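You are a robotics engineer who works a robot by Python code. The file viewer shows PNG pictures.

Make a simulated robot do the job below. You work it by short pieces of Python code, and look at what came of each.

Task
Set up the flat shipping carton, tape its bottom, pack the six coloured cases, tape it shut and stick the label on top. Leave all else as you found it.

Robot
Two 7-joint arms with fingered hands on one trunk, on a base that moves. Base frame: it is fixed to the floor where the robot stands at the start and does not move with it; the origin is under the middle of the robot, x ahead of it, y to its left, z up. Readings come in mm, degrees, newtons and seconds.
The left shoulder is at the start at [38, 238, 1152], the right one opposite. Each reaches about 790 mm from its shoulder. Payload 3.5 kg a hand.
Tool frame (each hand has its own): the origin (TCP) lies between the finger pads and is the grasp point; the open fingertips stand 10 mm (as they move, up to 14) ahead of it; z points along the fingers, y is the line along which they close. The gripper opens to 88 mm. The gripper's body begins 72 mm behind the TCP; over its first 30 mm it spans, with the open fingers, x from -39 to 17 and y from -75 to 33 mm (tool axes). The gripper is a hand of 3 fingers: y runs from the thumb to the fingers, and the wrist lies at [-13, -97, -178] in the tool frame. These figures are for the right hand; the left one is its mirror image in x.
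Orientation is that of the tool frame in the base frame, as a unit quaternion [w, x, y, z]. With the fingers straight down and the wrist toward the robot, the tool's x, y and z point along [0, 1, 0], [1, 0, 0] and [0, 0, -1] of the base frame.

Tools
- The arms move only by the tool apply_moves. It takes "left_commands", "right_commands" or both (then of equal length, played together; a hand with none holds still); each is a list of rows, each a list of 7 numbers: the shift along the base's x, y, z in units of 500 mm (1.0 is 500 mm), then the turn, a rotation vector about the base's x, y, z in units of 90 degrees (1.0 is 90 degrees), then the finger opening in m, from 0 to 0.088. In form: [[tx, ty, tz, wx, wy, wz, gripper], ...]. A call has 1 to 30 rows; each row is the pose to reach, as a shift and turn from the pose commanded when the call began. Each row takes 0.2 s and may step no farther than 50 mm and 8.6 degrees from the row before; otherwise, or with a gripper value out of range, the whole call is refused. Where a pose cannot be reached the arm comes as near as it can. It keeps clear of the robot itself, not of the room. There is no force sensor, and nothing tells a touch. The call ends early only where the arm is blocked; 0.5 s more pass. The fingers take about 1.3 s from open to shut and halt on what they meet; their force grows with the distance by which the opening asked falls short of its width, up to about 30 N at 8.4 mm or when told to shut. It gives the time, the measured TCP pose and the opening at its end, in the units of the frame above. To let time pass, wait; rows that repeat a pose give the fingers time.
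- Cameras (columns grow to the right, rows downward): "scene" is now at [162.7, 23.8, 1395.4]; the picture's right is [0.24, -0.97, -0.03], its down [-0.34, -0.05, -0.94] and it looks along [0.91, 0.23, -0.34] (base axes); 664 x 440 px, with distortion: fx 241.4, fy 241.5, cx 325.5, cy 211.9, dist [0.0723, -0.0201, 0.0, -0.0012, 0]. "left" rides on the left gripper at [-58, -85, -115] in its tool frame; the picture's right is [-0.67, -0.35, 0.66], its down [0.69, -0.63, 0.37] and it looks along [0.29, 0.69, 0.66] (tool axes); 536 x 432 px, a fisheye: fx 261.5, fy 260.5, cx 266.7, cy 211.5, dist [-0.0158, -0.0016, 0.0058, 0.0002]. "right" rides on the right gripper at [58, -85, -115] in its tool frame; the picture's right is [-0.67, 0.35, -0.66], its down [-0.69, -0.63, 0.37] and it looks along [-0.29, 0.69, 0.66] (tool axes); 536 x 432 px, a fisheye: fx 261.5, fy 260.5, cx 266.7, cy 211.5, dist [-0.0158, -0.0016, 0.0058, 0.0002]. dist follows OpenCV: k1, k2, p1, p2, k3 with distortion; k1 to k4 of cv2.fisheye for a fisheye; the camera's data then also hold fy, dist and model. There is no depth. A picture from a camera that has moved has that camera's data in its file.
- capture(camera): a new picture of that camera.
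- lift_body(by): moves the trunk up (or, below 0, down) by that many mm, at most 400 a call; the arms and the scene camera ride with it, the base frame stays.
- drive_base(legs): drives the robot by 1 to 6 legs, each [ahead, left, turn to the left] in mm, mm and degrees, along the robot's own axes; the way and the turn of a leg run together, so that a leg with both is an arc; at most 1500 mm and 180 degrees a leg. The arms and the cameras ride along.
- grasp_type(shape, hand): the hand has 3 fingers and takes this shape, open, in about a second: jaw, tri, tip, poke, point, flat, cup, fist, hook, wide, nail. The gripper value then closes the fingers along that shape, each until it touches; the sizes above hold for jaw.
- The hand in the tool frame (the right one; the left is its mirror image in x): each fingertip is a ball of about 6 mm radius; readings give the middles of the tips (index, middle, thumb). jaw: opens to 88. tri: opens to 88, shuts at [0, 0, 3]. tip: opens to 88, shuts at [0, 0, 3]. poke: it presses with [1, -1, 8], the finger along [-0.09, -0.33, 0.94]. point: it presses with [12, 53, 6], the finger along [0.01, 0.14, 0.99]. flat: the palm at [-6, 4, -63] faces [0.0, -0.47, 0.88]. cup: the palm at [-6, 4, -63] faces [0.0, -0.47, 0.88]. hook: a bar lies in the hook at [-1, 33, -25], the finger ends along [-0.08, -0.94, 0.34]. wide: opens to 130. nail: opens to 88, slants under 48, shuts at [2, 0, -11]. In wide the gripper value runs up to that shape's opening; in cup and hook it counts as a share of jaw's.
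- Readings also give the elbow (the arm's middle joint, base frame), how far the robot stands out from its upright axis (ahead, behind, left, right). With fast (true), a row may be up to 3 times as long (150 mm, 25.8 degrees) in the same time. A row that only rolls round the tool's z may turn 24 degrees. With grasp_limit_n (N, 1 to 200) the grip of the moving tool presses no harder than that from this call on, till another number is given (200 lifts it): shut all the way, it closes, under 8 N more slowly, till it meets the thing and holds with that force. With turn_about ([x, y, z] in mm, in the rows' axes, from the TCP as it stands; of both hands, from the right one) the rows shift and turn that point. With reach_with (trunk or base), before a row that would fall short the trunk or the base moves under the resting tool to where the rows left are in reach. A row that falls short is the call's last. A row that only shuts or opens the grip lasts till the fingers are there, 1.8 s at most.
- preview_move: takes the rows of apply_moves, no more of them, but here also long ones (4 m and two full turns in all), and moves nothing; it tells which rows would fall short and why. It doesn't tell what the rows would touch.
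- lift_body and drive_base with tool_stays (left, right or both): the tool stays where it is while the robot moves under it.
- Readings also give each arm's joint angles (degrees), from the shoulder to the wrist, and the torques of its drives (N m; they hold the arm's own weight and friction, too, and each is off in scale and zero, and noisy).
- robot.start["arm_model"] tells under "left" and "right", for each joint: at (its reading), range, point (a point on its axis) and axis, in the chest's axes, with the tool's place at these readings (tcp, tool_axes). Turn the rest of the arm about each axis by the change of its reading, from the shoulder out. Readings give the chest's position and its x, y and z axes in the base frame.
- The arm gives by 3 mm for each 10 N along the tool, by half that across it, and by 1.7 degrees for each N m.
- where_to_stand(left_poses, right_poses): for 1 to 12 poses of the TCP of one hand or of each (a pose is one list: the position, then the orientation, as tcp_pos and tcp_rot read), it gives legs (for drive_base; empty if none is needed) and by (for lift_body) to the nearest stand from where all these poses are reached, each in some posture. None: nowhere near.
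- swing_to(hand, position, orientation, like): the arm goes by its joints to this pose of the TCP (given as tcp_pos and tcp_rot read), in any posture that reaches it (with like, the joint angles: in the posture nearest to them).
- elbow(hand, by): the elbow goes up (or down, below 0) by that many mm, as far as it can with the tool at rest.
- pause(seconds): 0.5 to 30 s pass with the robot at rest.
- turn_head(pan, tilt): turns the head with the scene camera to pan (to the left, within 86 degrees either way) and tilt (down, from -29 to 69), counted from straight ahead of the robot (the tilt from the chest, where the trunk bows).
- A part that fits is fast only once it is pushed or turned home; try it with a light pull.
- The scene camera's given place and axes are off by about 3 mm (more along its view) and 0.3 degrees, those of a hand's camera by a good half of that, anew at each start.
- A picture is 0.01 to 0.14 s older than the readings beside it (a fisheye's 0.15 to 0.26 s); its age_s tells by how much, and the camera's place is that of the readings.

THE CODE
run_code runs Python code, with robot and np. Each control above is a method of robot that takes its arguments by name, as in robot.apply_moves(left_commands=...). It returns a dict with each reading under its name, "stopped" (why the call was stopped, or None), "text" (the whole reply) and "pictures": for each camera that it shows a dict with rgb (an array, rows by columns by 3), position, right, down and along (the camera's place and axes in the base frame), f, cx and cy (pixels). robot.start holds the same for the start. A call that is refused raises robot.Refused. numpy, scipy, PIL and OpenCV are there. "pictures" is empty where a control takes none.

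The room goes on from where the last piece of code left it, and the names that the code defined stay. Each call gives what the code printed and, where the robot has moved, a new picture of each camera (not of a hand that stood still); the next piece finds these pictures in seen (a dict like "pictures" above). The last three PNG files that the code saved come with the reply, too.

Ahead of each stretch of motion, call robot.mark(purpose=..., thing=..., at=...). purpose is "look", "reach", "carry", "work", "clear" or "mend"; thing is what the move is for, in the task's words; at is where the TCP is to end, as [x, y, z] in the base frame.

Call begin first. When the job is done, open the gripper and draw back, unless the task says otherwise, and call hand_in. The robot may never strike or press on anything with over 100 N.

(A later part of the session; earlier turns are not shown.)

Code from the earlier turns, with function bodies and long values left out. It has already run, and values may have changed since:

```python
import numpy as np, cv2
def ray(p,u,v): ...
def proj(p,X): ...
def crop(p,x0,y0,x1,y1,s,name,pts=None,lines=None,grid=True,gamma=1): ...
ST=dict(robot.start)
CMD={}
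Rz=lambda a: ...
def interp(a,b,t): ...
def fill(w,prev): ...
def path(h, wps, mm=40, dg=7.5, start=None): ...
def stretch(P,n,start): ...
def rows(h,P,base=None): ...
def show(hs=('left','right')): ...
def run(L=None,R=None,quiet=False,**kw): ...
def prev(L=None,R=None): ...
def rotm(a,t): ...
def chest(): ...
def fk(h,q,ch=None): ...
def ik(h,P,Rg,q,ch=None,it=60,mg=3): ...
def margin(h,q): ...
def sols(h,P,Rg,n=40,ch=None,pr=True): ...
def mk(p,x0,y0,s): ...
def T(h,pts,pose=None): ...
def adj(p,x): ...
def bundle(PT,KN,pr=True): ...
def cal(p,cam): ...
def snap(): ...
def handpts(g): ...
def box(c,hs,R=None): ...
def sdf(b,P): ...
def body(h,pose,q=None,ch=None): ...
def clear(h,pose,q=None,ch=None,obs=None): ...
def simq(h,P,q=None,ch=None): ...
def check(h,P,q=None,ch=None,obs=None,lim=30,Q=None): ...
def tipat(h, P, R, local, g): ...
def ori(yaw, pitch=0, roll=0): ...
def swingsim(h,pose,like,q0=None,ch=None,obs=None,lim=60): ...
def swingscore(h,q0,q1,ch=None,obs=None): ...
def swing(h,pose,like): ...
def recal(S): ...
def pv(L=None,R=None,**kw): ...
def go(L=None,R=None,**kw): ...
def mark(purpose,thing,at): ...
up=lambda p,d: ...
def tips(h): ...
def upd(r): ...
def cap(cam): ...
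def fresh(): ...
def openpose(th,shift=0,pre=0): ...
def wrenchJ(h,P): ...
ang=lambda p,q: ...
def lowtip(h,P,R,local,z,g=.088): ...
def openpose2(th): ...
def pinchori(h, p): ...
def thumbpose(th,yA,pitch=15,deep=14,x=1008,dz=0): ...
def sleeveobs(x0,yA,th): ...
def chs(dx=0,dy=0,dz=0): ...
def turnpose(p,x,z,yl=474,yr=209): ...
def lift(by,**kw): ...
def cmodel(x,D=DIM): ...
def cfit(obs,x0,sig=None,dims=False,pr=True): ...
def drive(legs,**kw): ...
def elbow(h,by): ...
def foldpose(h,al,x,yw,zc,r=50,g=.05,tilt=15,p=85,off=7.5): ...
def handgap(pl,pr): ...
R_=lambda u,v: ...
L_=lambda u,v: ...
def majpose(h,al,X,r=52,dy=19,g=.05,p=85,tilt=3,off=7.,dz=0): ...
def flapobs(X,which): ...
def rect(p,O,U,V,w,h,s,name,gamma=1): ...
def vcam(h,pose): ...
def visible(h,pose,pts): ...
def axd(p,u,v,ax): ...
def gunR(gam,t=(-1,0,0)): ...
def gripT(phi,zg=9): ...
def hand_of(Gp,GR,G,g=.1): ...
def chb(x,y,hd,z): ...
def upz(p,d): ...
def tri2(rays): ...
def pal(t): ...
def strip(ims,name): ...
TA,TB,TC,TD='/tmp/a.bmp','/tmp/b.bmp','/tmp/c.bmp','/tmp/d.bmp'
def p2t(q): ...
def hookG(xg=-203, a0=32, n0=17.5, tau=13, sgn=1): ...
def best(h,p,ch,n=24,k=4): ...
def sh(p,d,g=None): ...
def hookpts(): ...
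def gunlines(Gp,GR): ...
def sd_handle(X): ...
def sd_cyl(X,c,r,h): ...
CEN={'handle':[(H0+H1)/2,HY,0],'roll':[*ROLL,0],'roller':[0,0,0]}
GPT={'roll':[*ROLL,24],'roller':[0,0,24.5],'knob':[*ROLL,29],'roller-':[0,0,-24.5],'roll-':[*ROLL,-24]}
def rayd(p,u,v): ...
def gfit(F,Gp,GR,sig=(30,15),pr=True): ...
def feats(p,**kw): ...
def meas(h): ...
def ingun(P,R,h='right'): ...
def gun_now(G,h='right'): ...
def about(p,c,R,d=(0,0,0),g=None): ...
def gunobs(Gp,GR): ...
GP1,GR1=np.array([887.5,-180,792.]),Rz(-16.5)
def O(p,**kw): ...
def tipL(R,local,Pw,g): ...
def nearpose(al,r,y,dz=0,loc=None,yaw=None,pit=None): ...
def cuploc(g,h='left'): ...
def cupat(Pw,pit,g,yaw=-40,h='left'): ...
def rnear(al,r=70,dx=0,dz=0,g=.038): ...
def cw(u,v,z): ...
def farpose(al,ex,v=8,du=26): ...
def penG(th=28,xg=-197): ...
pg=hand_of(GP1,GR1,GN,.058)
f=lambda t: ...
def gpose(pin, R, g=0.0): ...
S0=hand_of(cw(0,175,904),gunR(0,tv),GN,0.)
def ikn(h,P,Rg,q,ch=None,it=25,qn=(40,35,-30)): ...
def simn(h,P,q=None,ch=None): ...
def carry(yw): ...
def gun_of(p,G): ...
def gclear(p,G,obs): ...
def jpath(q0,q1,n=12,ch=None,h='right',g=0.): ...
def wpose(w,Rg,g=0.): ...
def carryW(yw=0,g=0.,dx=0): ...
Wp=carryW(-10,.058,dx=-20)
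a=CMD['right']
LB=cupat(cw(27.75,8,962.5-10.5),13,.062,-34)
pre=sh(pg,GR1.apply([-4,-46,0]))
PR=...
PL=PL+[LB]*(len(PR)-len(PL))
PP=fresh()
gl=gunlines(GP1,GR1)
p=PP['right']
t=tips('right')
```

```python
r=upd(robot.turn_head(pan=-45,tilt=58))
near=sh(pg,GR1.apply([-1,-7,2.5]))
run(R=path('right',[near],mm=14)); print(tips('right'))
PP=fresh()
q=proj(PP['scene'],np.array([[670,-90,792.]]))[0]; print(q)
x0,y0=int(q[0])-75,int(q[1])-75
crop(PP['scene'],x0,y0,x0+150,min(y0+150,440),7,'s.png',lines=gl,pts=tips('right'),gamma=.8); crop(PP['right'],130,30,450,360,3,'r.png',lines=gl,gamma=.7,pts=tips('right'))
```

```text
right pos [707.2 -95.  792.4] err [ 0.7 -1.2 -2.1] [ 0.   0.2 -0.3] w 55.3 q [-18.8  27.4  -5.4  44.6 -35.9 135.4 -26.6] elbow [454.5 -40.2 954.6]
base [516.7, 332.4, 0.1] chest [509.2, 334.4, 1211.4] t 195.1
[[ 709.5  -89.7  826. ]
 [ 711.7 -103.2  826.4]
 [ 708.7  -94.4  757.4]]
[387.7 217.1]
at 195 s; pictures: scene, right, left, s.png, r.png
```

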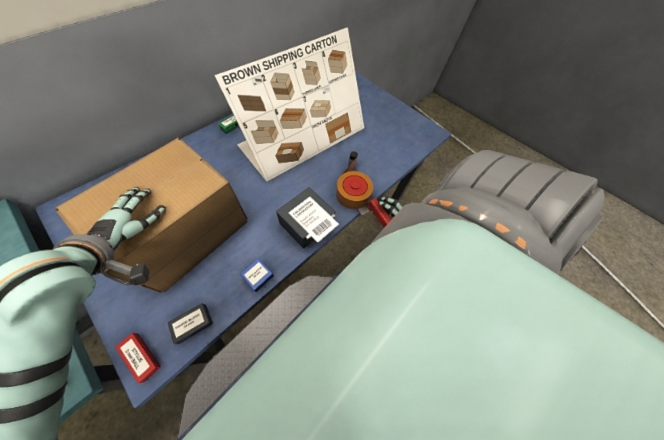

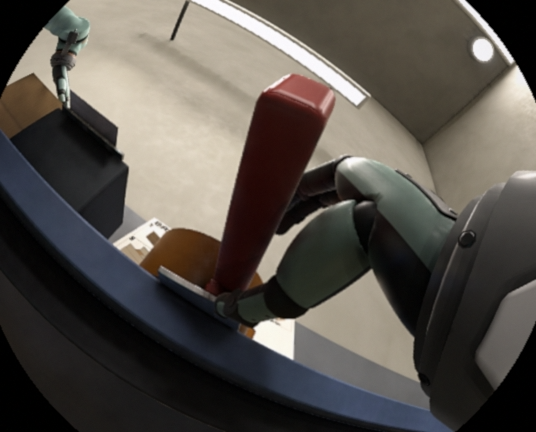

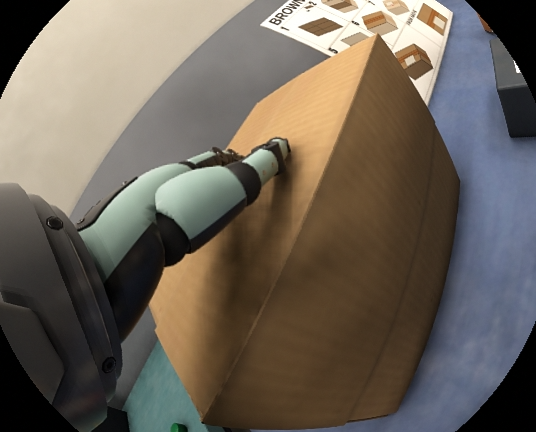

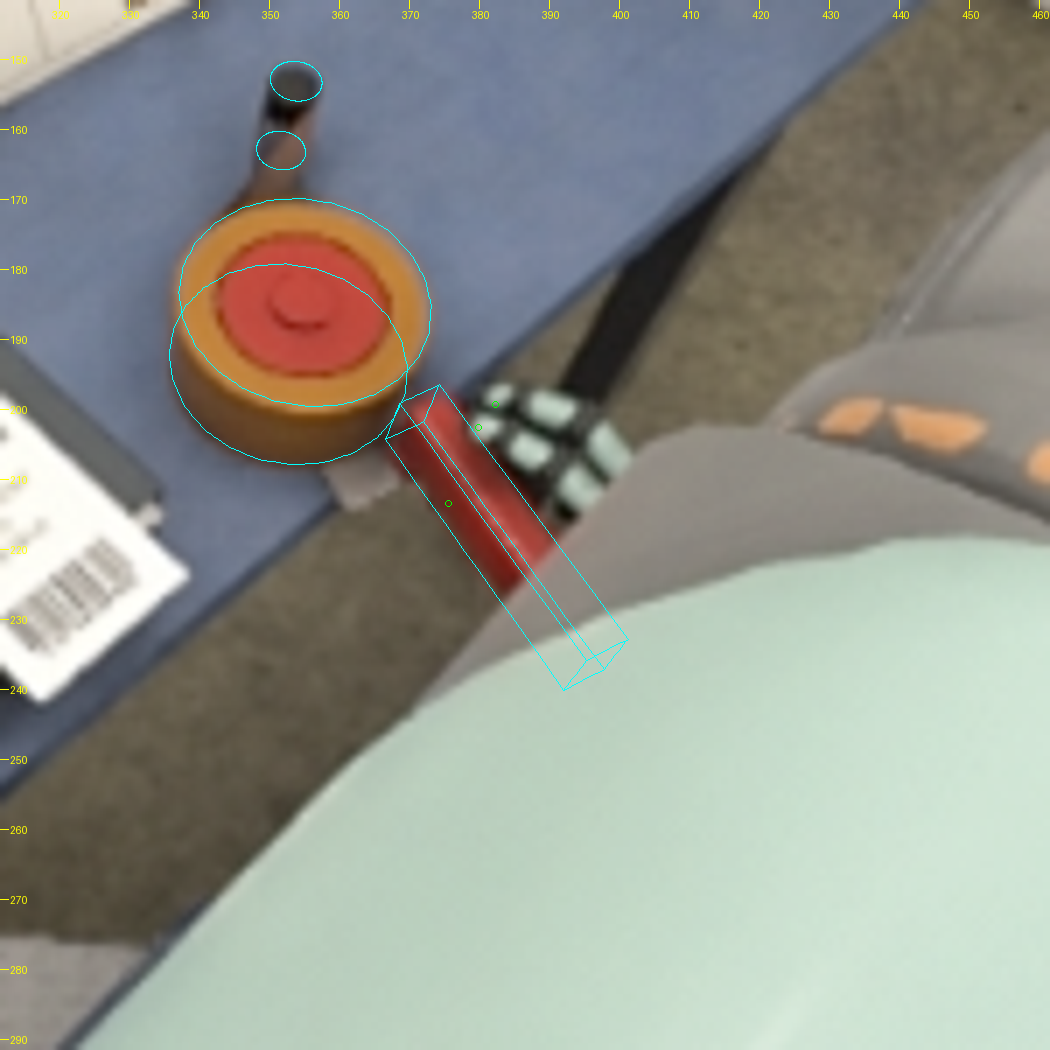

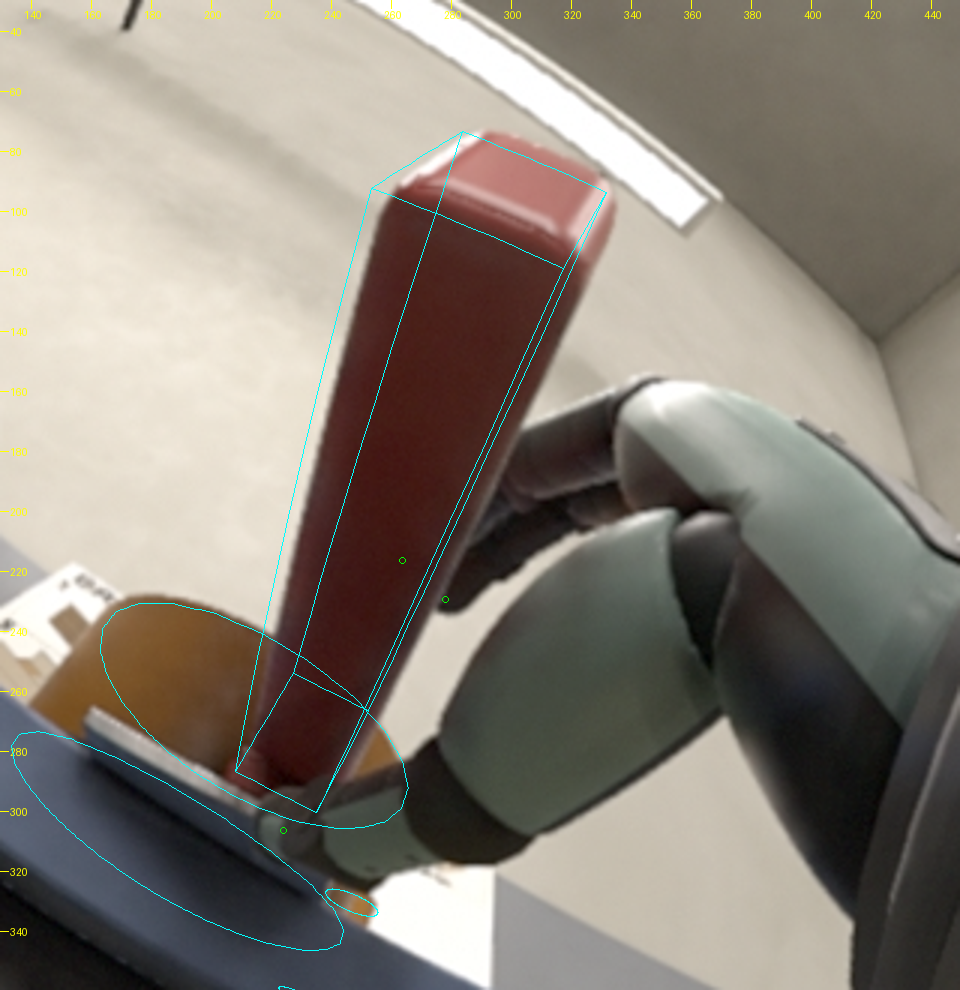

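```python
p=PP['right']; m=meas('right')
def intool(p,u,v,yt,m):
    c,d=ray(p,u,v); c=m[1].inv().apply(c-m[0]); d=m[1].inv().apply(d); return (c+d*(yt-c[1])/d[1]).round(1)
for uv in((335,175),(338,190),(345,198),(360,198),(378,201),(345,157),(352,202),(320,208),(290,240)):
    print(uv,[intool(p,*uv,y_,m).tolist() for y_ in(-15,0,15,30)])
F=feats(p,handle=[(255,102),(240,163),(223,245),(325,118),(303,170),(277,225),(250,280),(305,78)],rim_m=[],roll=[(175,228),(262,275)])
F+=feats(PP['scene'],at_roll=[(355,185.3)],at_roller=[(353.3,153)],handle=[(382.5,225),(386,212.5)])
GP2,GR2=gfit(F,GP1,GR1,sig=(5,1))
crop(p,310,140,420,260,8,'r.png',gamma=.45)
```

```text
(335, 175) [[25.9, -15.0, -80.2], [19.7, 0.0, -72.8], [13.5, 15.0, -65.5], [7.3, 30.0, -58.2]]
(338, 190) [[20.8, -15.0, -77.6], [13.5, 0.0, -69.7], [6.2, 15.0, -61.8], [-1.2, 30.0, -53.9]]
(345, 198) [[17.0, -15.0, -77.8], [8.9, 0.0, -69.9], [0.7, 15.0, -62.1], [-7.4, 30.0, -54.2]]
(360, 198) [[14.5, -15.0, -82.2], [5.9, 0.0, -75.3], [-2.8, 15.0, -68.4], [-11.5, 30.0, -61.5]]
(378, 201) [[10.6, -15.0, -86.9], [1.1, 0.0, -81.0], [-8.5, 15.0, -75.0], [-18.0, 30.0, -69.1]]
(345, 157) [[29.4, -15.0, -86.7], [24.0, 0.0, -80.7], [18.5, 15.0, -74.8], [13.0, 30.0, -68.8]]
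(352, 202) [[14.5, -15.0, -78.9], [5.8, 0.0, -71.3], [-2.9, 15.0, -63.7], [-11.6, 30.0, -56.1]]
(320, 208) [[17.8, -15.0, -67.6], [9.8, 0.0, -57.5], [1.8, 15.0, -47.5], [-6.1, 30.0, -37.4]]
(290, 240) [[10.4, -15.0, -46.2], [0.9, 0.0, -31.5], [-8.6, 15.0, -16.9], [-18.2, 30.0, -2.2]]
roller [ 886.5 -177.3  794.4] euler zyx [-15.6  -0.4  -1. ]
[('rhandle', 1.5), ('rhandle', 0.6), ('rhandle', -1.6), ('rhandle', -0.8), ('rhandle', 0.1), ('rhandle', 0.8), ('rhandle', 1.7), ('rhandle', 0.2), ('rroll', 0.2), ('rroll', 0.6), ('s@roll', 1.4), ('s@roller', 1.0), ('shandle', -0.4), ('shandle', 0.1)]
at 195 s; pictures: r.png
```

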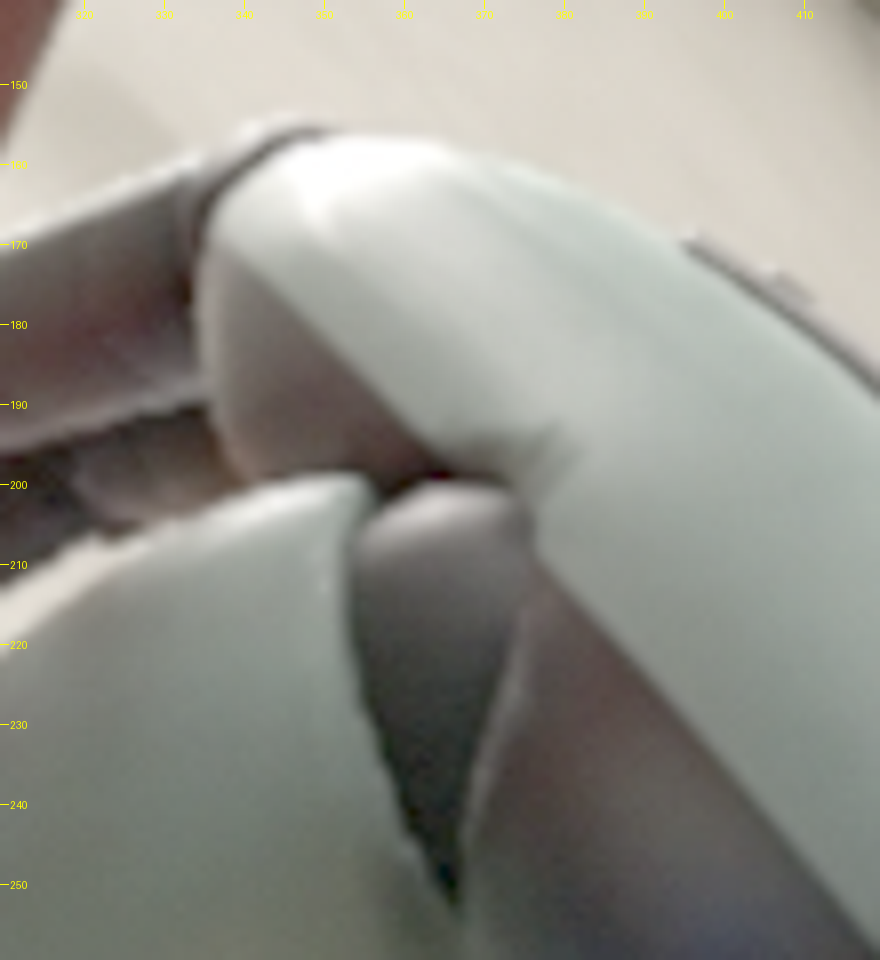

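```python
GP1,GR1=np.array([886.8,-178,793.]),Rz(-15.9)
GN=penG(20.5); pg=hand_of(GP1,GR1,GN,.05); pg=sh(pg,GR1.apply([0,.5,0])+[-.7,1.2,2.1])
run(R=path('right',[pg],mm=5,dg=4)); Pa=fresh(); print(tips('right'))
run(R=[sh(pg,[0,0,0],0.)]*2); print(tips('right'),ST['right_fingertips'])
PP=fresh(); gl=gunlines(GP1,GR1)
crop(Pa['right'],170,30,450,360,3,TA,lines=gl,gamma=.6); crop(PP['right'],170,30,450,360,3,TB,gamma=.6); strip([TA,TB],'r.png')
crop(PP['scene'],330,140,420,240,9,'s.png',lines=gl,gamma=.8)
```

```text
right pos [707.3 -86.7 794.5] err [ 0.1 -1.1 -0.6] [ 0.2  0.  -0.1] w 47.2 q [-22.4  24.2  -3.7  51.8 -28.6 126.3 -25.8] elbow [433.8 -26.4 954.9]
base [516.6, 332.4, 0.1] chest [508.9, 334.4, 1211.4] t 196.0
[[710.2 -81.2 824.5]
 [710.9 -94.8 825. ]
 [709.4 -86.2 766.1]]
right pos [707.3 -86.5 794.3] err [ 0.1 -0.9 -0.8] [ 0.2  0.1 -0.1] w 23.8 q [-22.4  24.2  -3.7  51.8 -28.7 126.4 -25.9] elbow [435.7 -28.9 957.7]
base [516.6, 332.4, 0.1] chest [508.9, 334.3, 1211.4] t 197.9
[[710.3 -82.  809.2]
 [711.5 -96.6 810.7]
 [710.1 -86.1 769. ]] [[4.3, 14.9, 3.3], [-10.4, 16.4, 3.4], [0.1, -25.3, 2.8]]
at 198 s; pictures: scene, right, r.png, s.png
```

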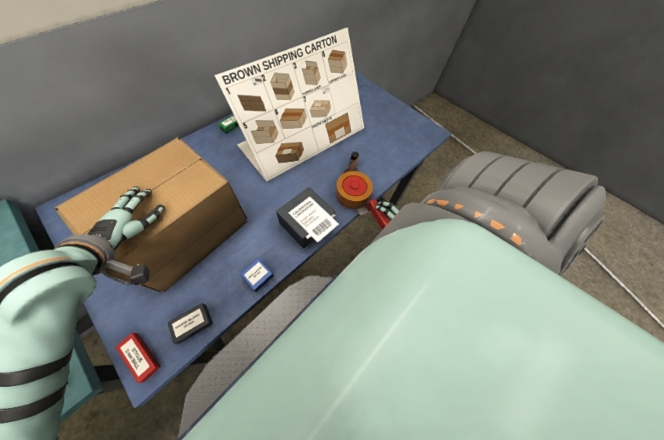

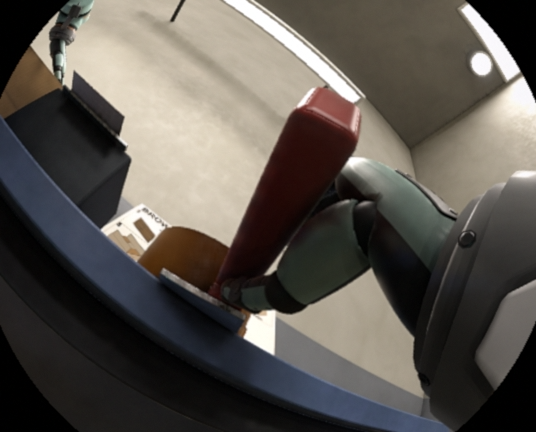

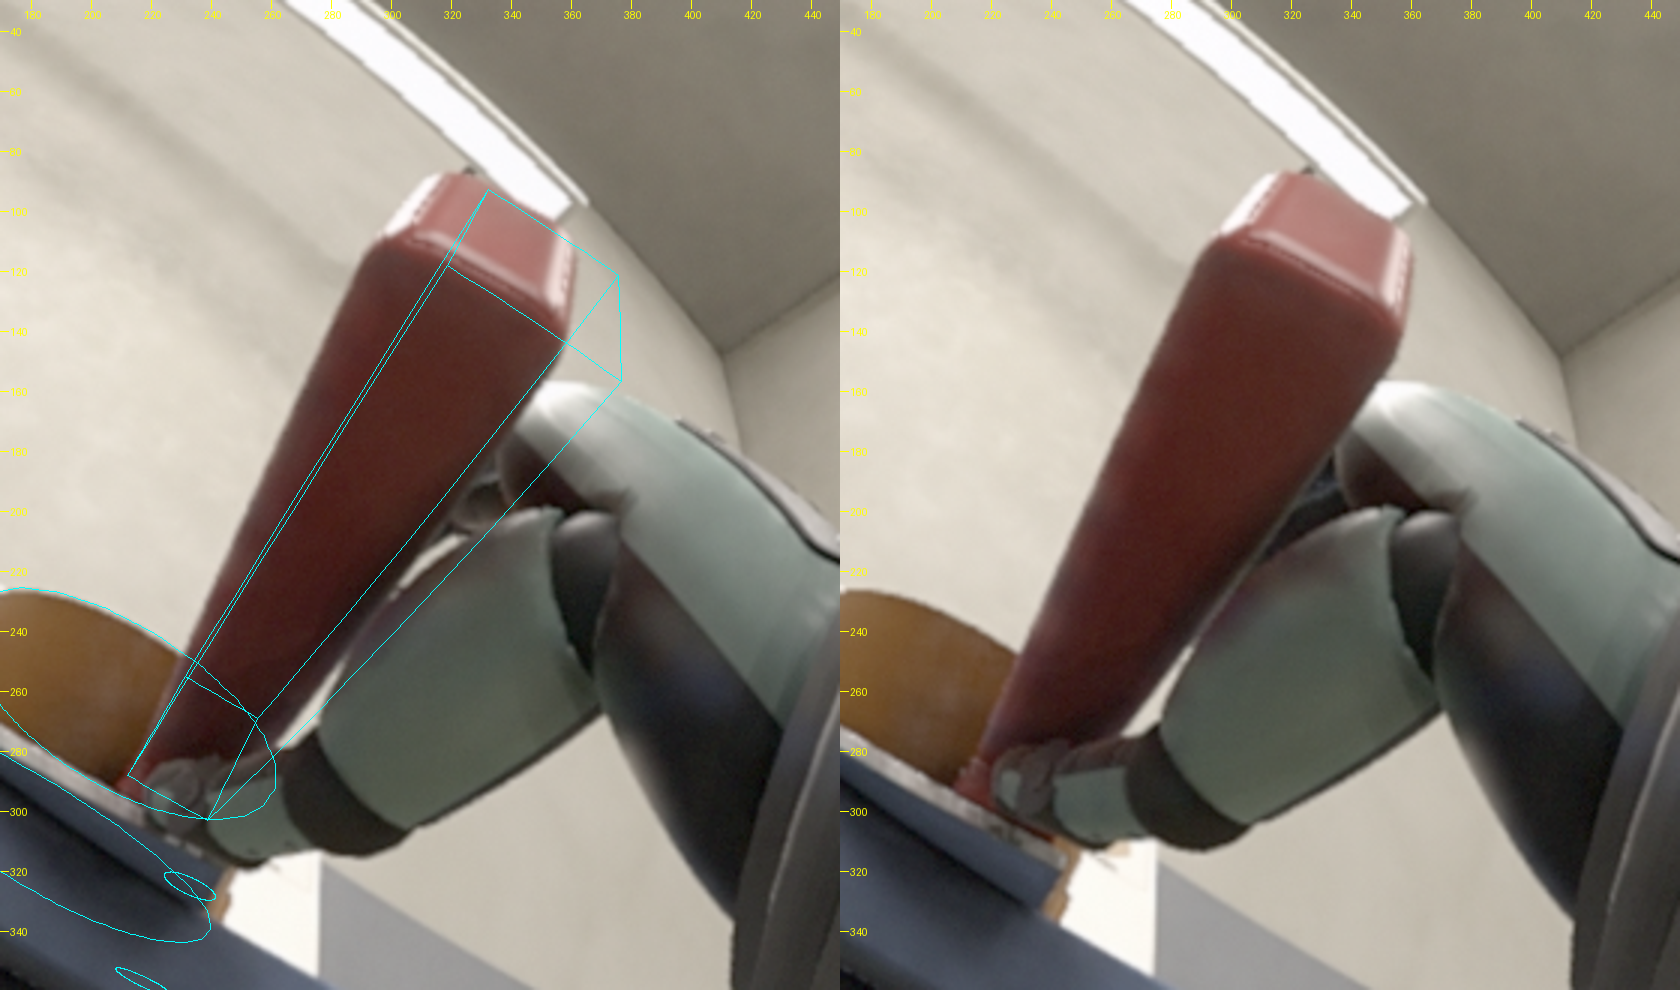

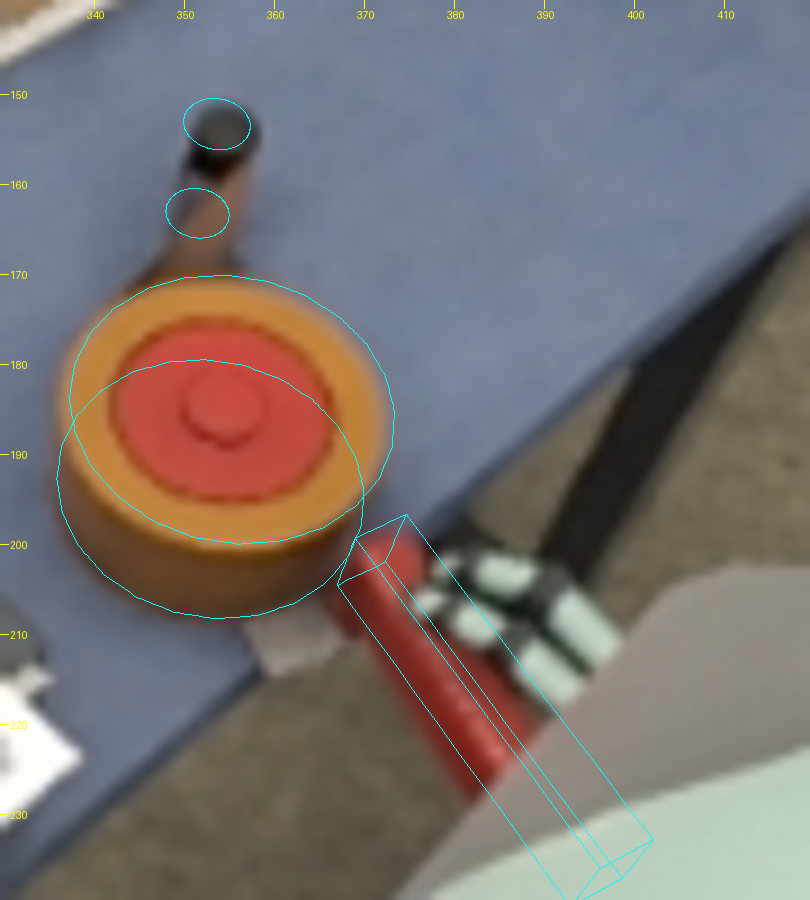

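```python
p=PP['right']
F=feats(p,handle=[(290,116),(262,175),(225,260),(357,143),(345,160),(300,225),(262,272),(315,87),(360,115)],roll=[(180,226.5),(215,238)])
F+=feats(PP['scene'],at_roll=[(354,185.5)],at_roller=[(354.2,154.2)],handle=[(381.5,227.5),(370,211)])
GP2,GR2=gfit(F,GP1,GR1,sig=(8,2))
print(GR2.inv().apply(tips('right')-GP2).round(1)); Gm=ingun(GP2,GR2); print(Gm[0],Gm[1].apply([0,0,1]).round(3),np.degrees(np.arctan2(*Gm[1].apply([0,0,1])[[1,0]])))
crop(p,170,30,450,360,3,'r.png',lines=gunlines(GP2,GR2),gamma=.6)
```

```text
roller [ 883.4 -177.5  792. ] euler zyx [-17.3  -0.1  -1.2]
[('rhandle', 0.9), ('rhandle', 0.2), ('rhandle', -2.1), ('rhandle', -0.0), ('rhandle', -0.4), ('rhandle', 1.0), ('rhandle', 1.3), ('rhandle', 0.8), ('rhandle', 0.4), ('rroll', 0.0), ('rroll', 0.7), ('s@roll', 2.3), ('s@roller', 0.4), ('shandle', 0.2), ('shandle', 0.6)]
[[-193.7   39.3   18.3]
 [-188.2   25.6   19.4]
 [-192.7   36.1  -22. ]]
[-195.2   34.4    3.3] [0.9 0.4 0. ] 21.849984532811693
at 198 s; pictures: r.png
```

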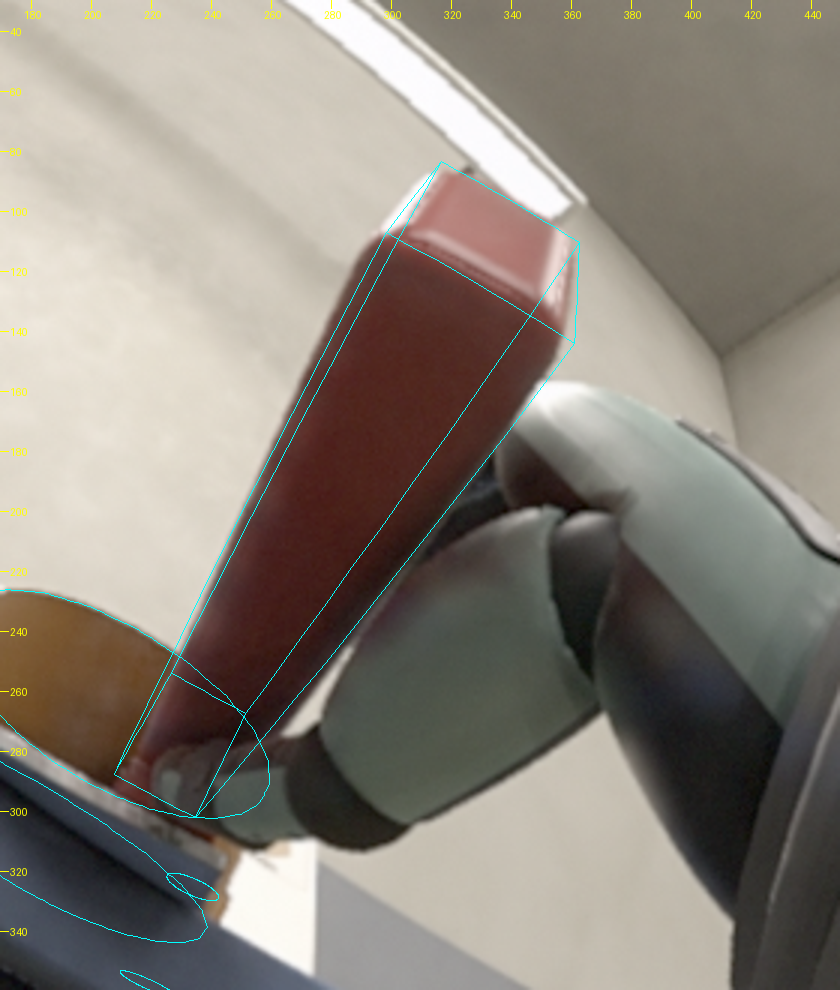

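```python
GP1,GR1=np.array([883.4,-177.5,791.]),Rz(-17.3)
GN=penG(26,-196); pg=hand_of(GP1,GR1,GN,.044); pg=sh(pg,GR1.apply([0,.6,0])+[-.1,1.,.6])
mark('mend','tape gun',pg[0])
run(R=[sh(CMD['right'],[0,0,-2],.044),interp(sh(CMD['right'],[0,0,-2],.044),pg,.5),pg,pg],quiet=True)
run(R=[sh(pg,[0,0,0],0.)]*2); print(tips('right'),ST['right_fingertips'])
PP=fresh(); p=PP['right']; gl=gunlines(GP1,GR1)
crop(p,170,30,450,360,3,'r.png',lines=gl,gamma=.6); crop(PP['scene'],330,140,420,240,9,'s.png',lines=gl,gamma=.8)
print(GR1.inv().apply(tips('right')-GP1).round(1))
```

```text
right pos [705.9 -81.9 790.5] err [-1.8 -0.7 -1.1] [ 0.3 -0.  -0.1] w 26.7 q [-20.6  25.2  -5.   48.5 -32.9 130.9 -26.5] elbow [443.8 -28.7 953.6]
base [516.7, 332.4, 0.1] chest [509.3, 334.3, 1211.4] t 200.7
[[707.8 -78.  808.7]
 [709.7 -90.5 808. ]
 [708.4 -80.9 768.7]] [[3.7, 18.2, 2.5], [-9.0, 17.5, 2.5], [0.5, -21.8, 2.6]]
[[-197.2   42.8   17.7]
 [-191.7   31.4   17. ]
 [-195.8   40.2  -22.3]]
at 201 s; pictures: scene, right, left, r.png, s.png
```

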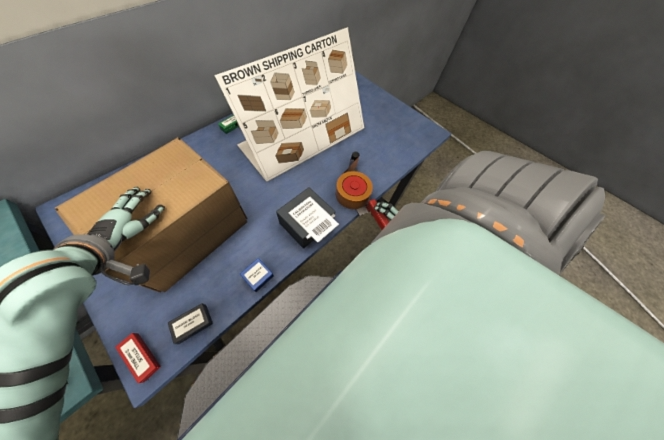

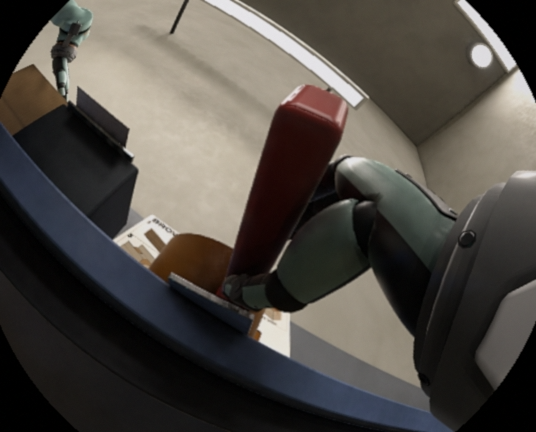

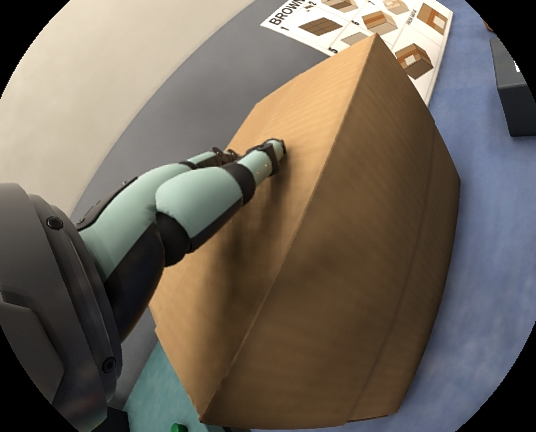

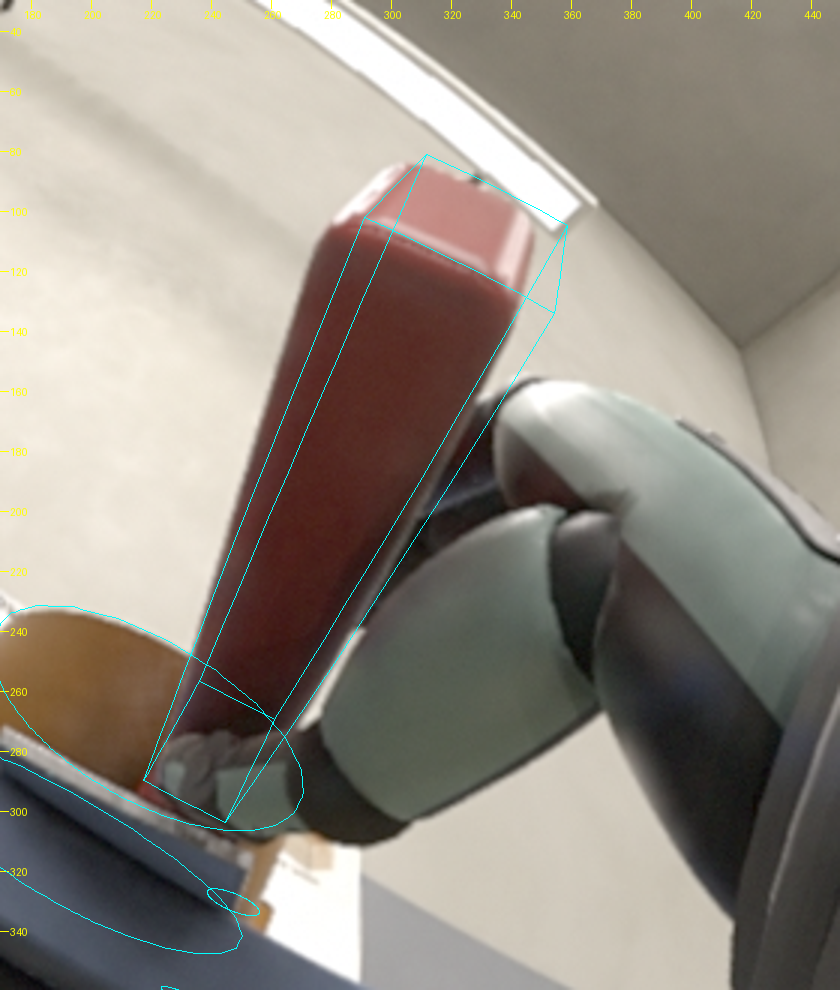

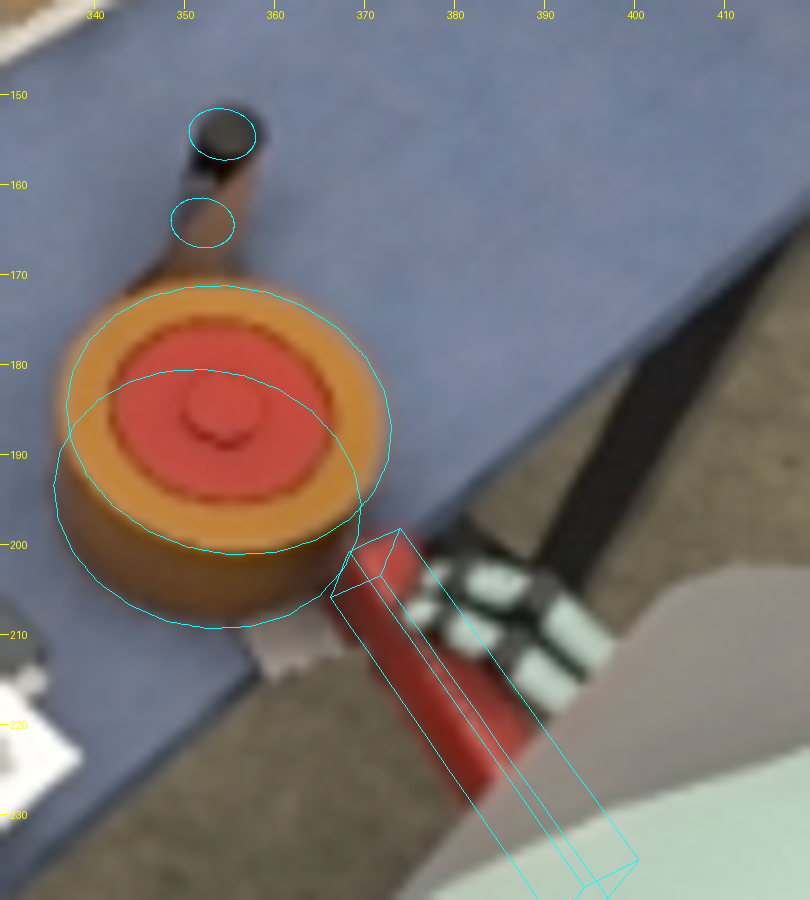

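```python
Pb=PP
mark('carry','tape gun',S0[0])
run(R=path('right',[sh(CMD['right'],[-3,0,30])],mm=7.5)); print(ST['right_fingertips'],ST['left_fingertips'],tips('left'))
PP=fresh(); p=PP['right']
crop(Pb['right'],130,30,450,380,2,TA,gamma=.6); crop(p,130,30,450,380,2,TB,gamma=.6); strip([TA,TB],'r.png')
gl=gunlines(GP1+[-3,0,30],Rz(-18.2))
crop(PP['scene'],330,125,420,240,9,'s.png',lines=gl,gamma=.8)
```

```text
right pos [705.5 -81.9 821.6] err [ 0.8 -0.7  0. ] [ 0.3  0.4 -0.1] w 20.7 q [-27.7  27.4  -4.2  62.4 -24.9 119.8 -20.9] elbow [410.7 -36.1 972.6]
base [516.7, 332.4, 0.1] chest [509.2, 334.2, 1211.4] t 202.1
[[5.8, 11.5, 1.1], [-11.0, 15.7, 3.4], [3.7, -22.7, 1.5]] [[-15.1, 76.1, -16.4], [7.8, 84.5, -11.3], [-43.2, 34.6, -30.3]] [[1029.3  329.5  958.4]
 [1050.   343.1  955.8]
 [ 977.3  330.8  960.4]]
at 202 s; pictures: scene, right, r.png, s.png
```

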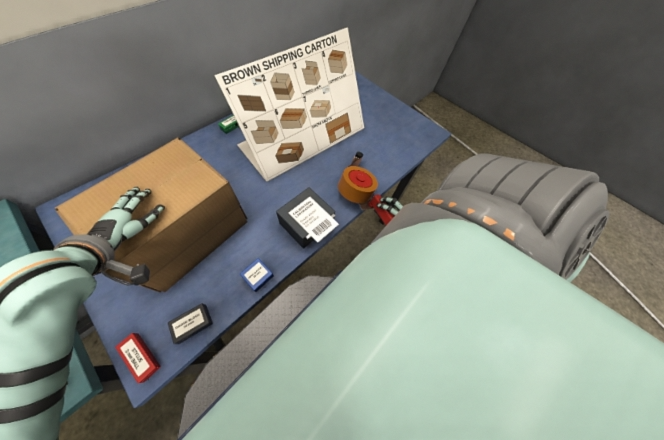

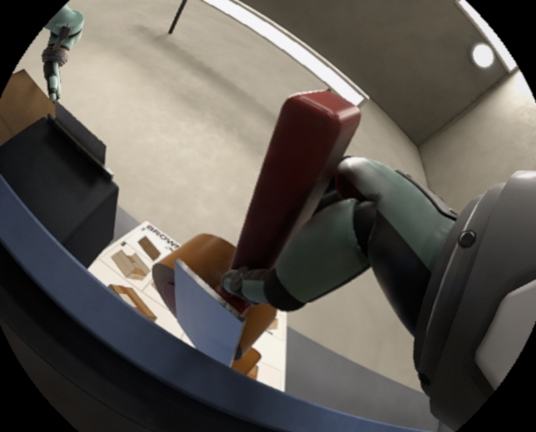

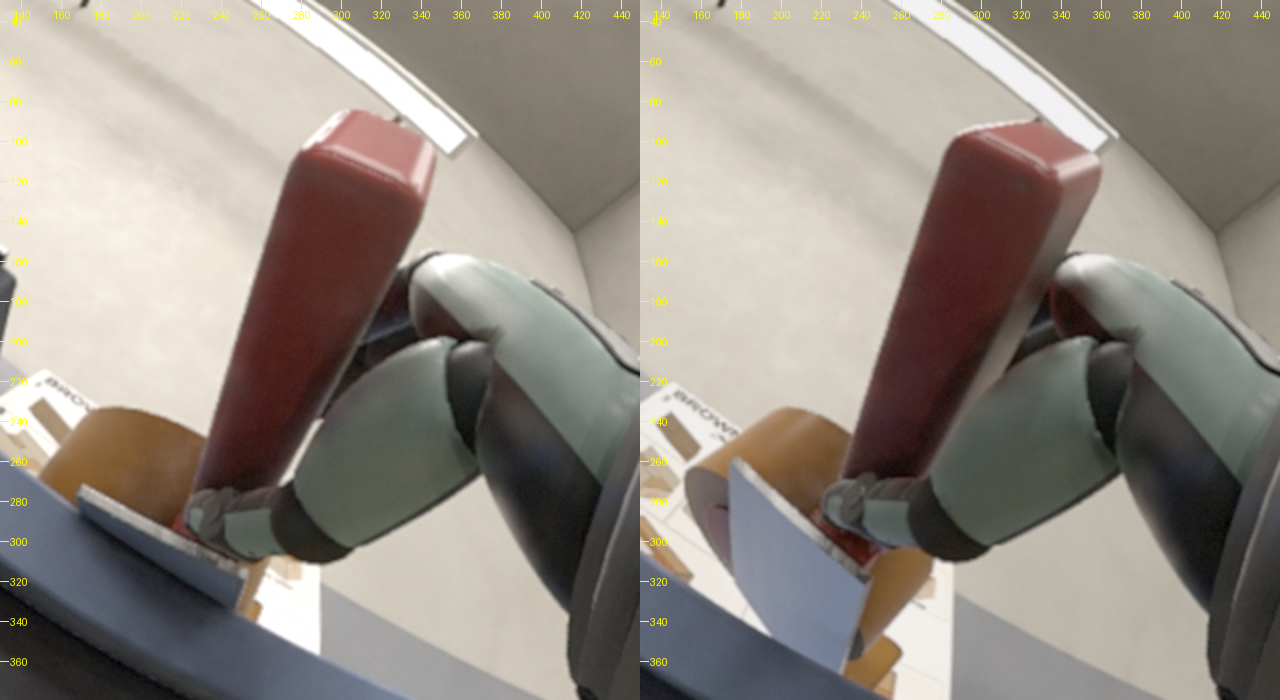

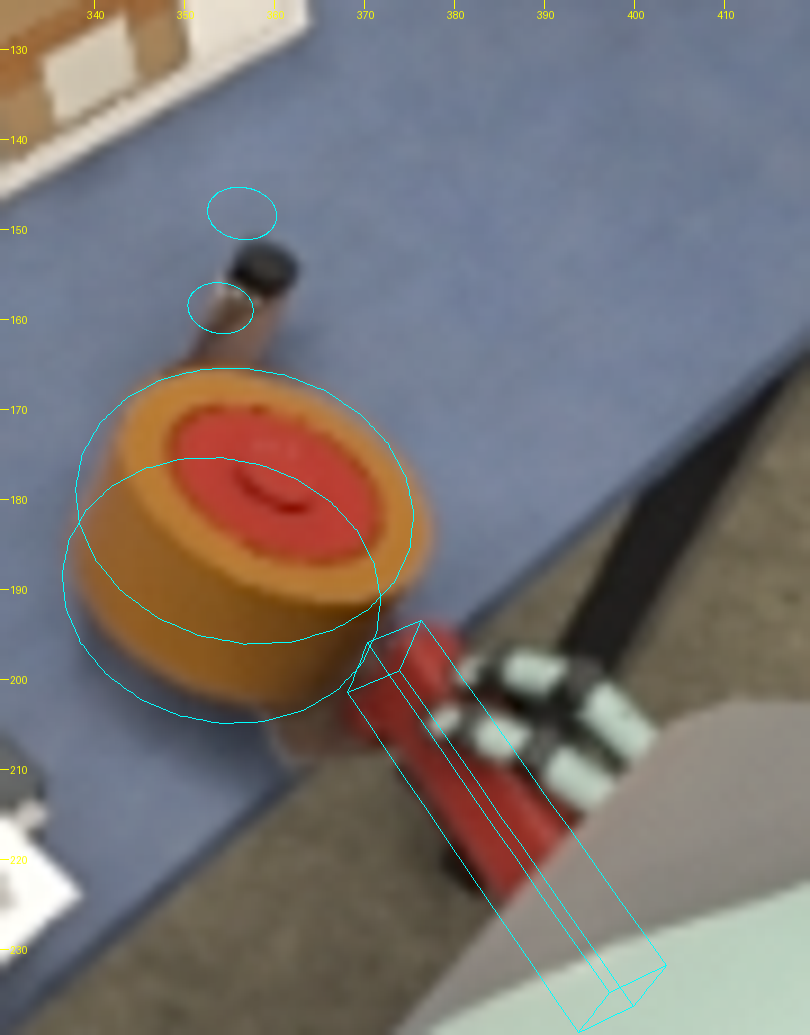

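```python
import inspect
P=fresh()
Gp,GR=gun_now(GN)
print(Gp, GR.as_euler('ZYX',degrees=True), GPT.keys(), CEN.keys())
print(proj(P['scene'],[Gp]))
crop(P['scene'],0,0,664,440,2,'/tmp/a.png',lines=gunlines(Gp,GR))
crop(P['right'],0,0,536,432,2,'/tmp/b.png',lines=gunlines(Gp,GR))
crop(P['left'],0,0,536,432,2,'/tmp/c.png')
show(['right'])
```

```text
[ 881.1 -176.9  819.9] [-17.4   0.4   0.2] dict_keys(['roll', 'roller', 'knob', 'roller-', 'roll-']) dict_keys(['handle', 'roll', 'roller'])
[[354.8 153.8]]
right pos [705.5 -81.9 821.6] err [ 0.8 -0.7  0. ] [ 0.3  0.4 -0.1] w 20.7 q [-27.7  27.4  -4.2  62.4 -24.9 119.8 -20.9] elbow [410.7 -36.1 972.6]
base [516.7, 332.4, 0.1] chest [509.2, 334.2, 1211.4] t 202.1
at 202 s; pictures: a.png, b.png, c.png
```

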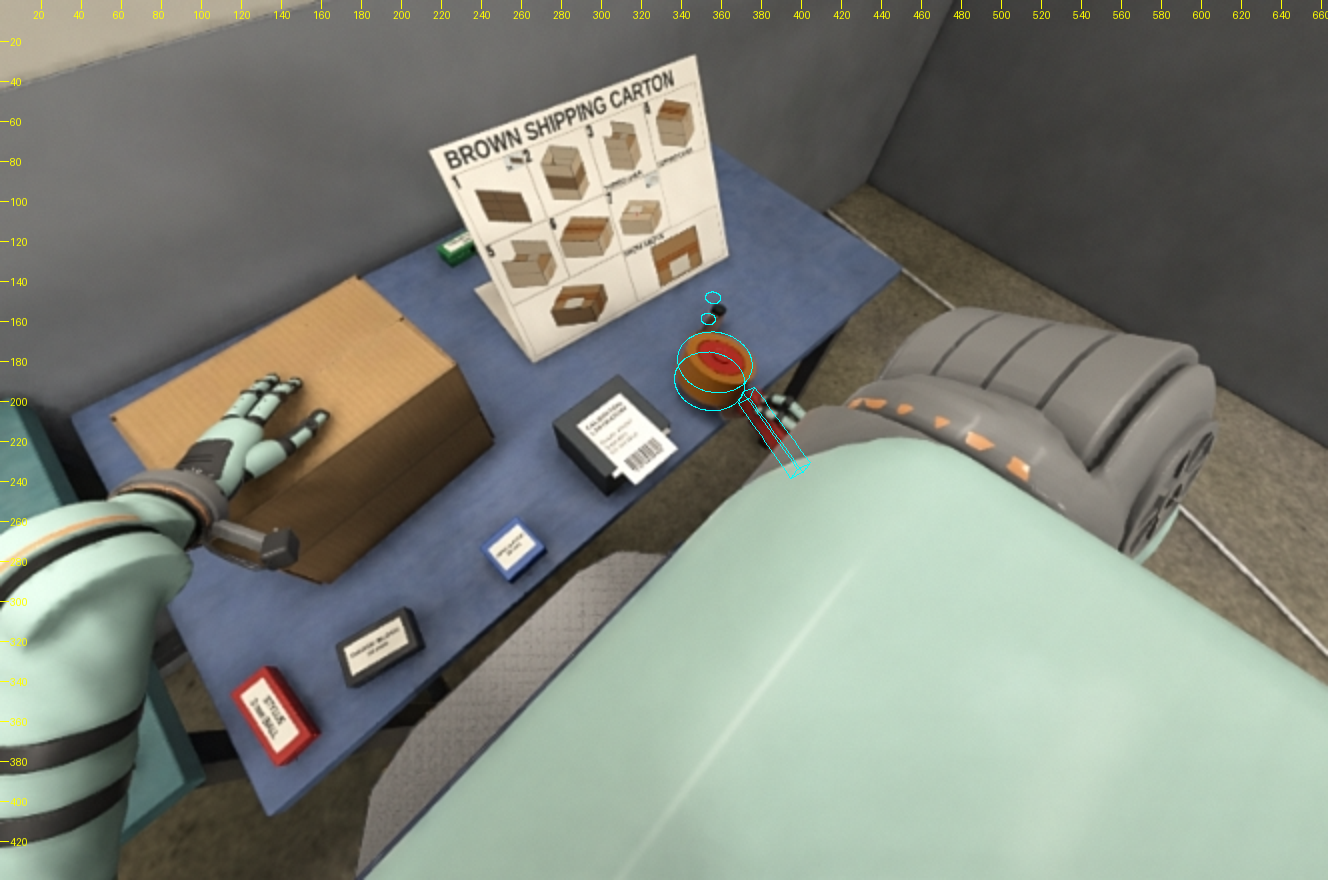

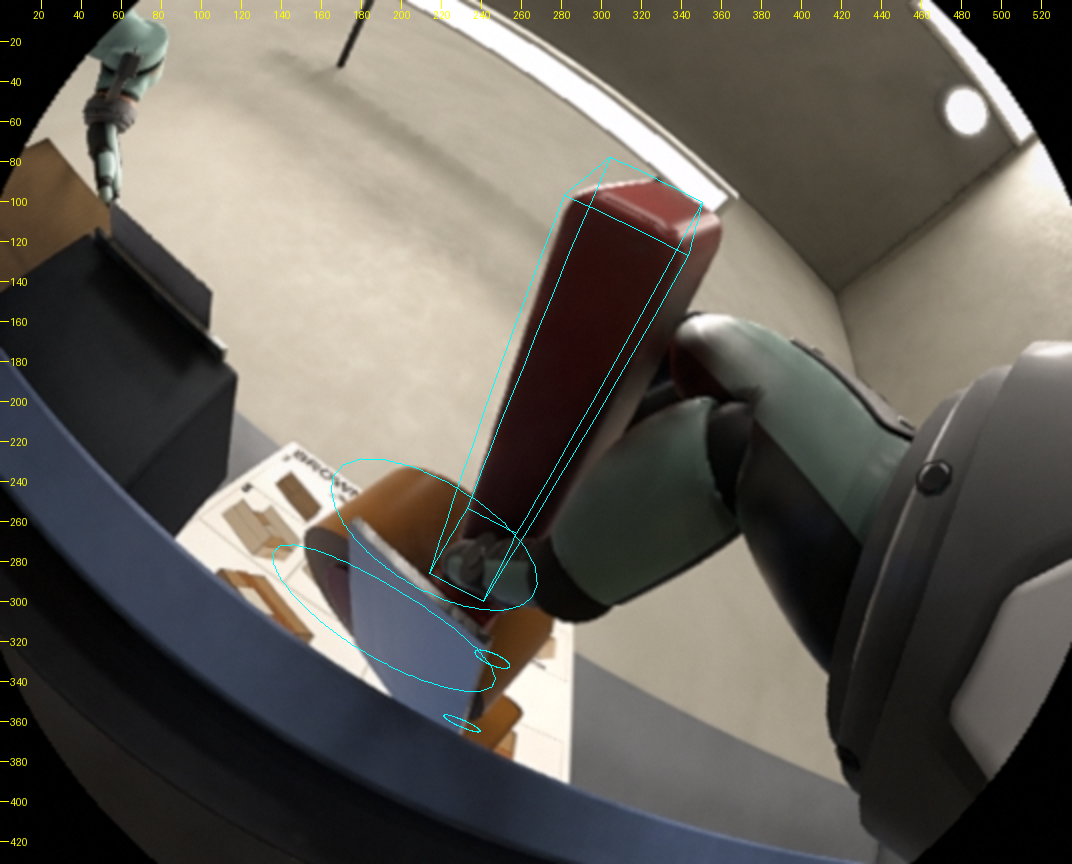

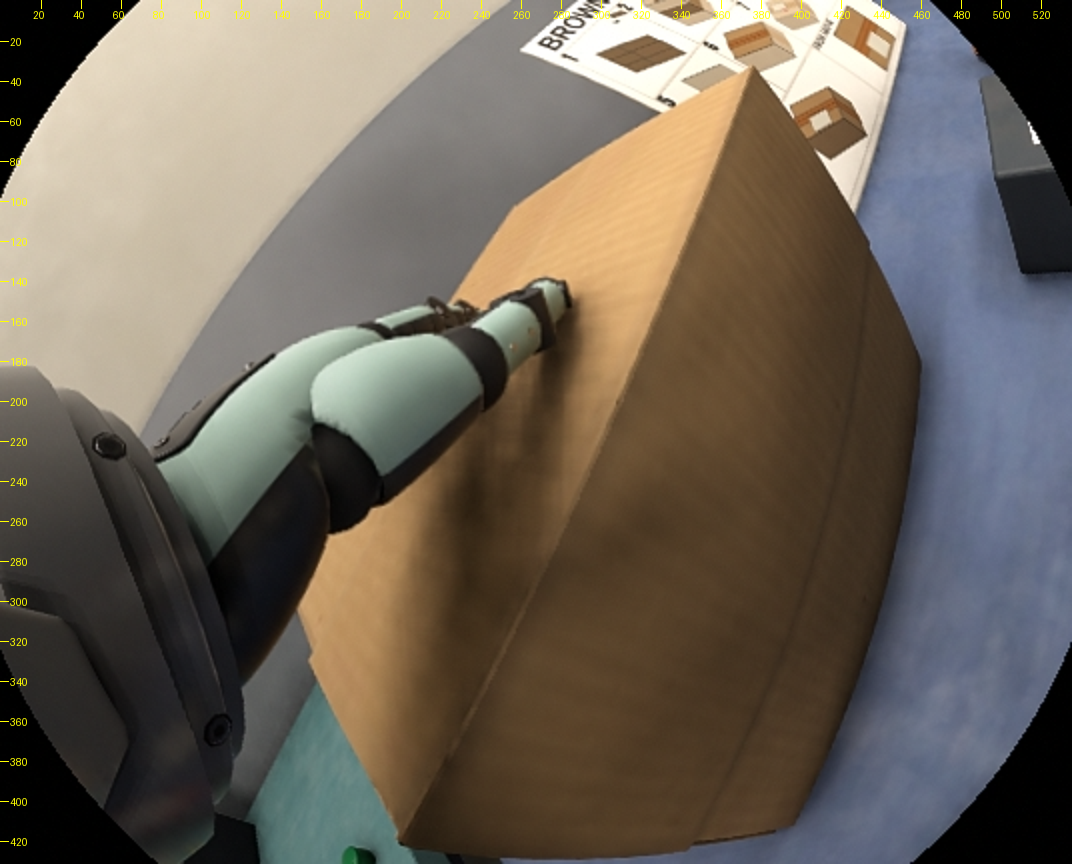

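```python
crop(P['right'],130,70,400,400,4,'/tmp/a.png',gamma=.55)
crop(P['scene'],320,135,420,245,9,'/tmp/b.png',gamma=.7)
print(GPT,CEN)
print(ST['right_fingertips'])
```

```text
{'roll': [np.float64(-105.7), np.float64(60.5), 24], 'roller': [0, 0, 24.5], 'knob': [np.float64(-105.7), np.float64(60.5), 29], 'roller-': [0, 0, -24.5], 'roll-': [np.float64(-105.7), np.float64(60.5), -24]} {'handle': [-229.5, 38.2, 0], 'roll': [np.float64(-105.7), np.float64(60.5), 0], 'roller': [0, 0, 0]}
[[5.8, 11.5, 1.1], [-11.0, 15.7, 3.4], [3.7, -22.7, 1.5]]
at 202 s; pictures: a.png, b.png
```

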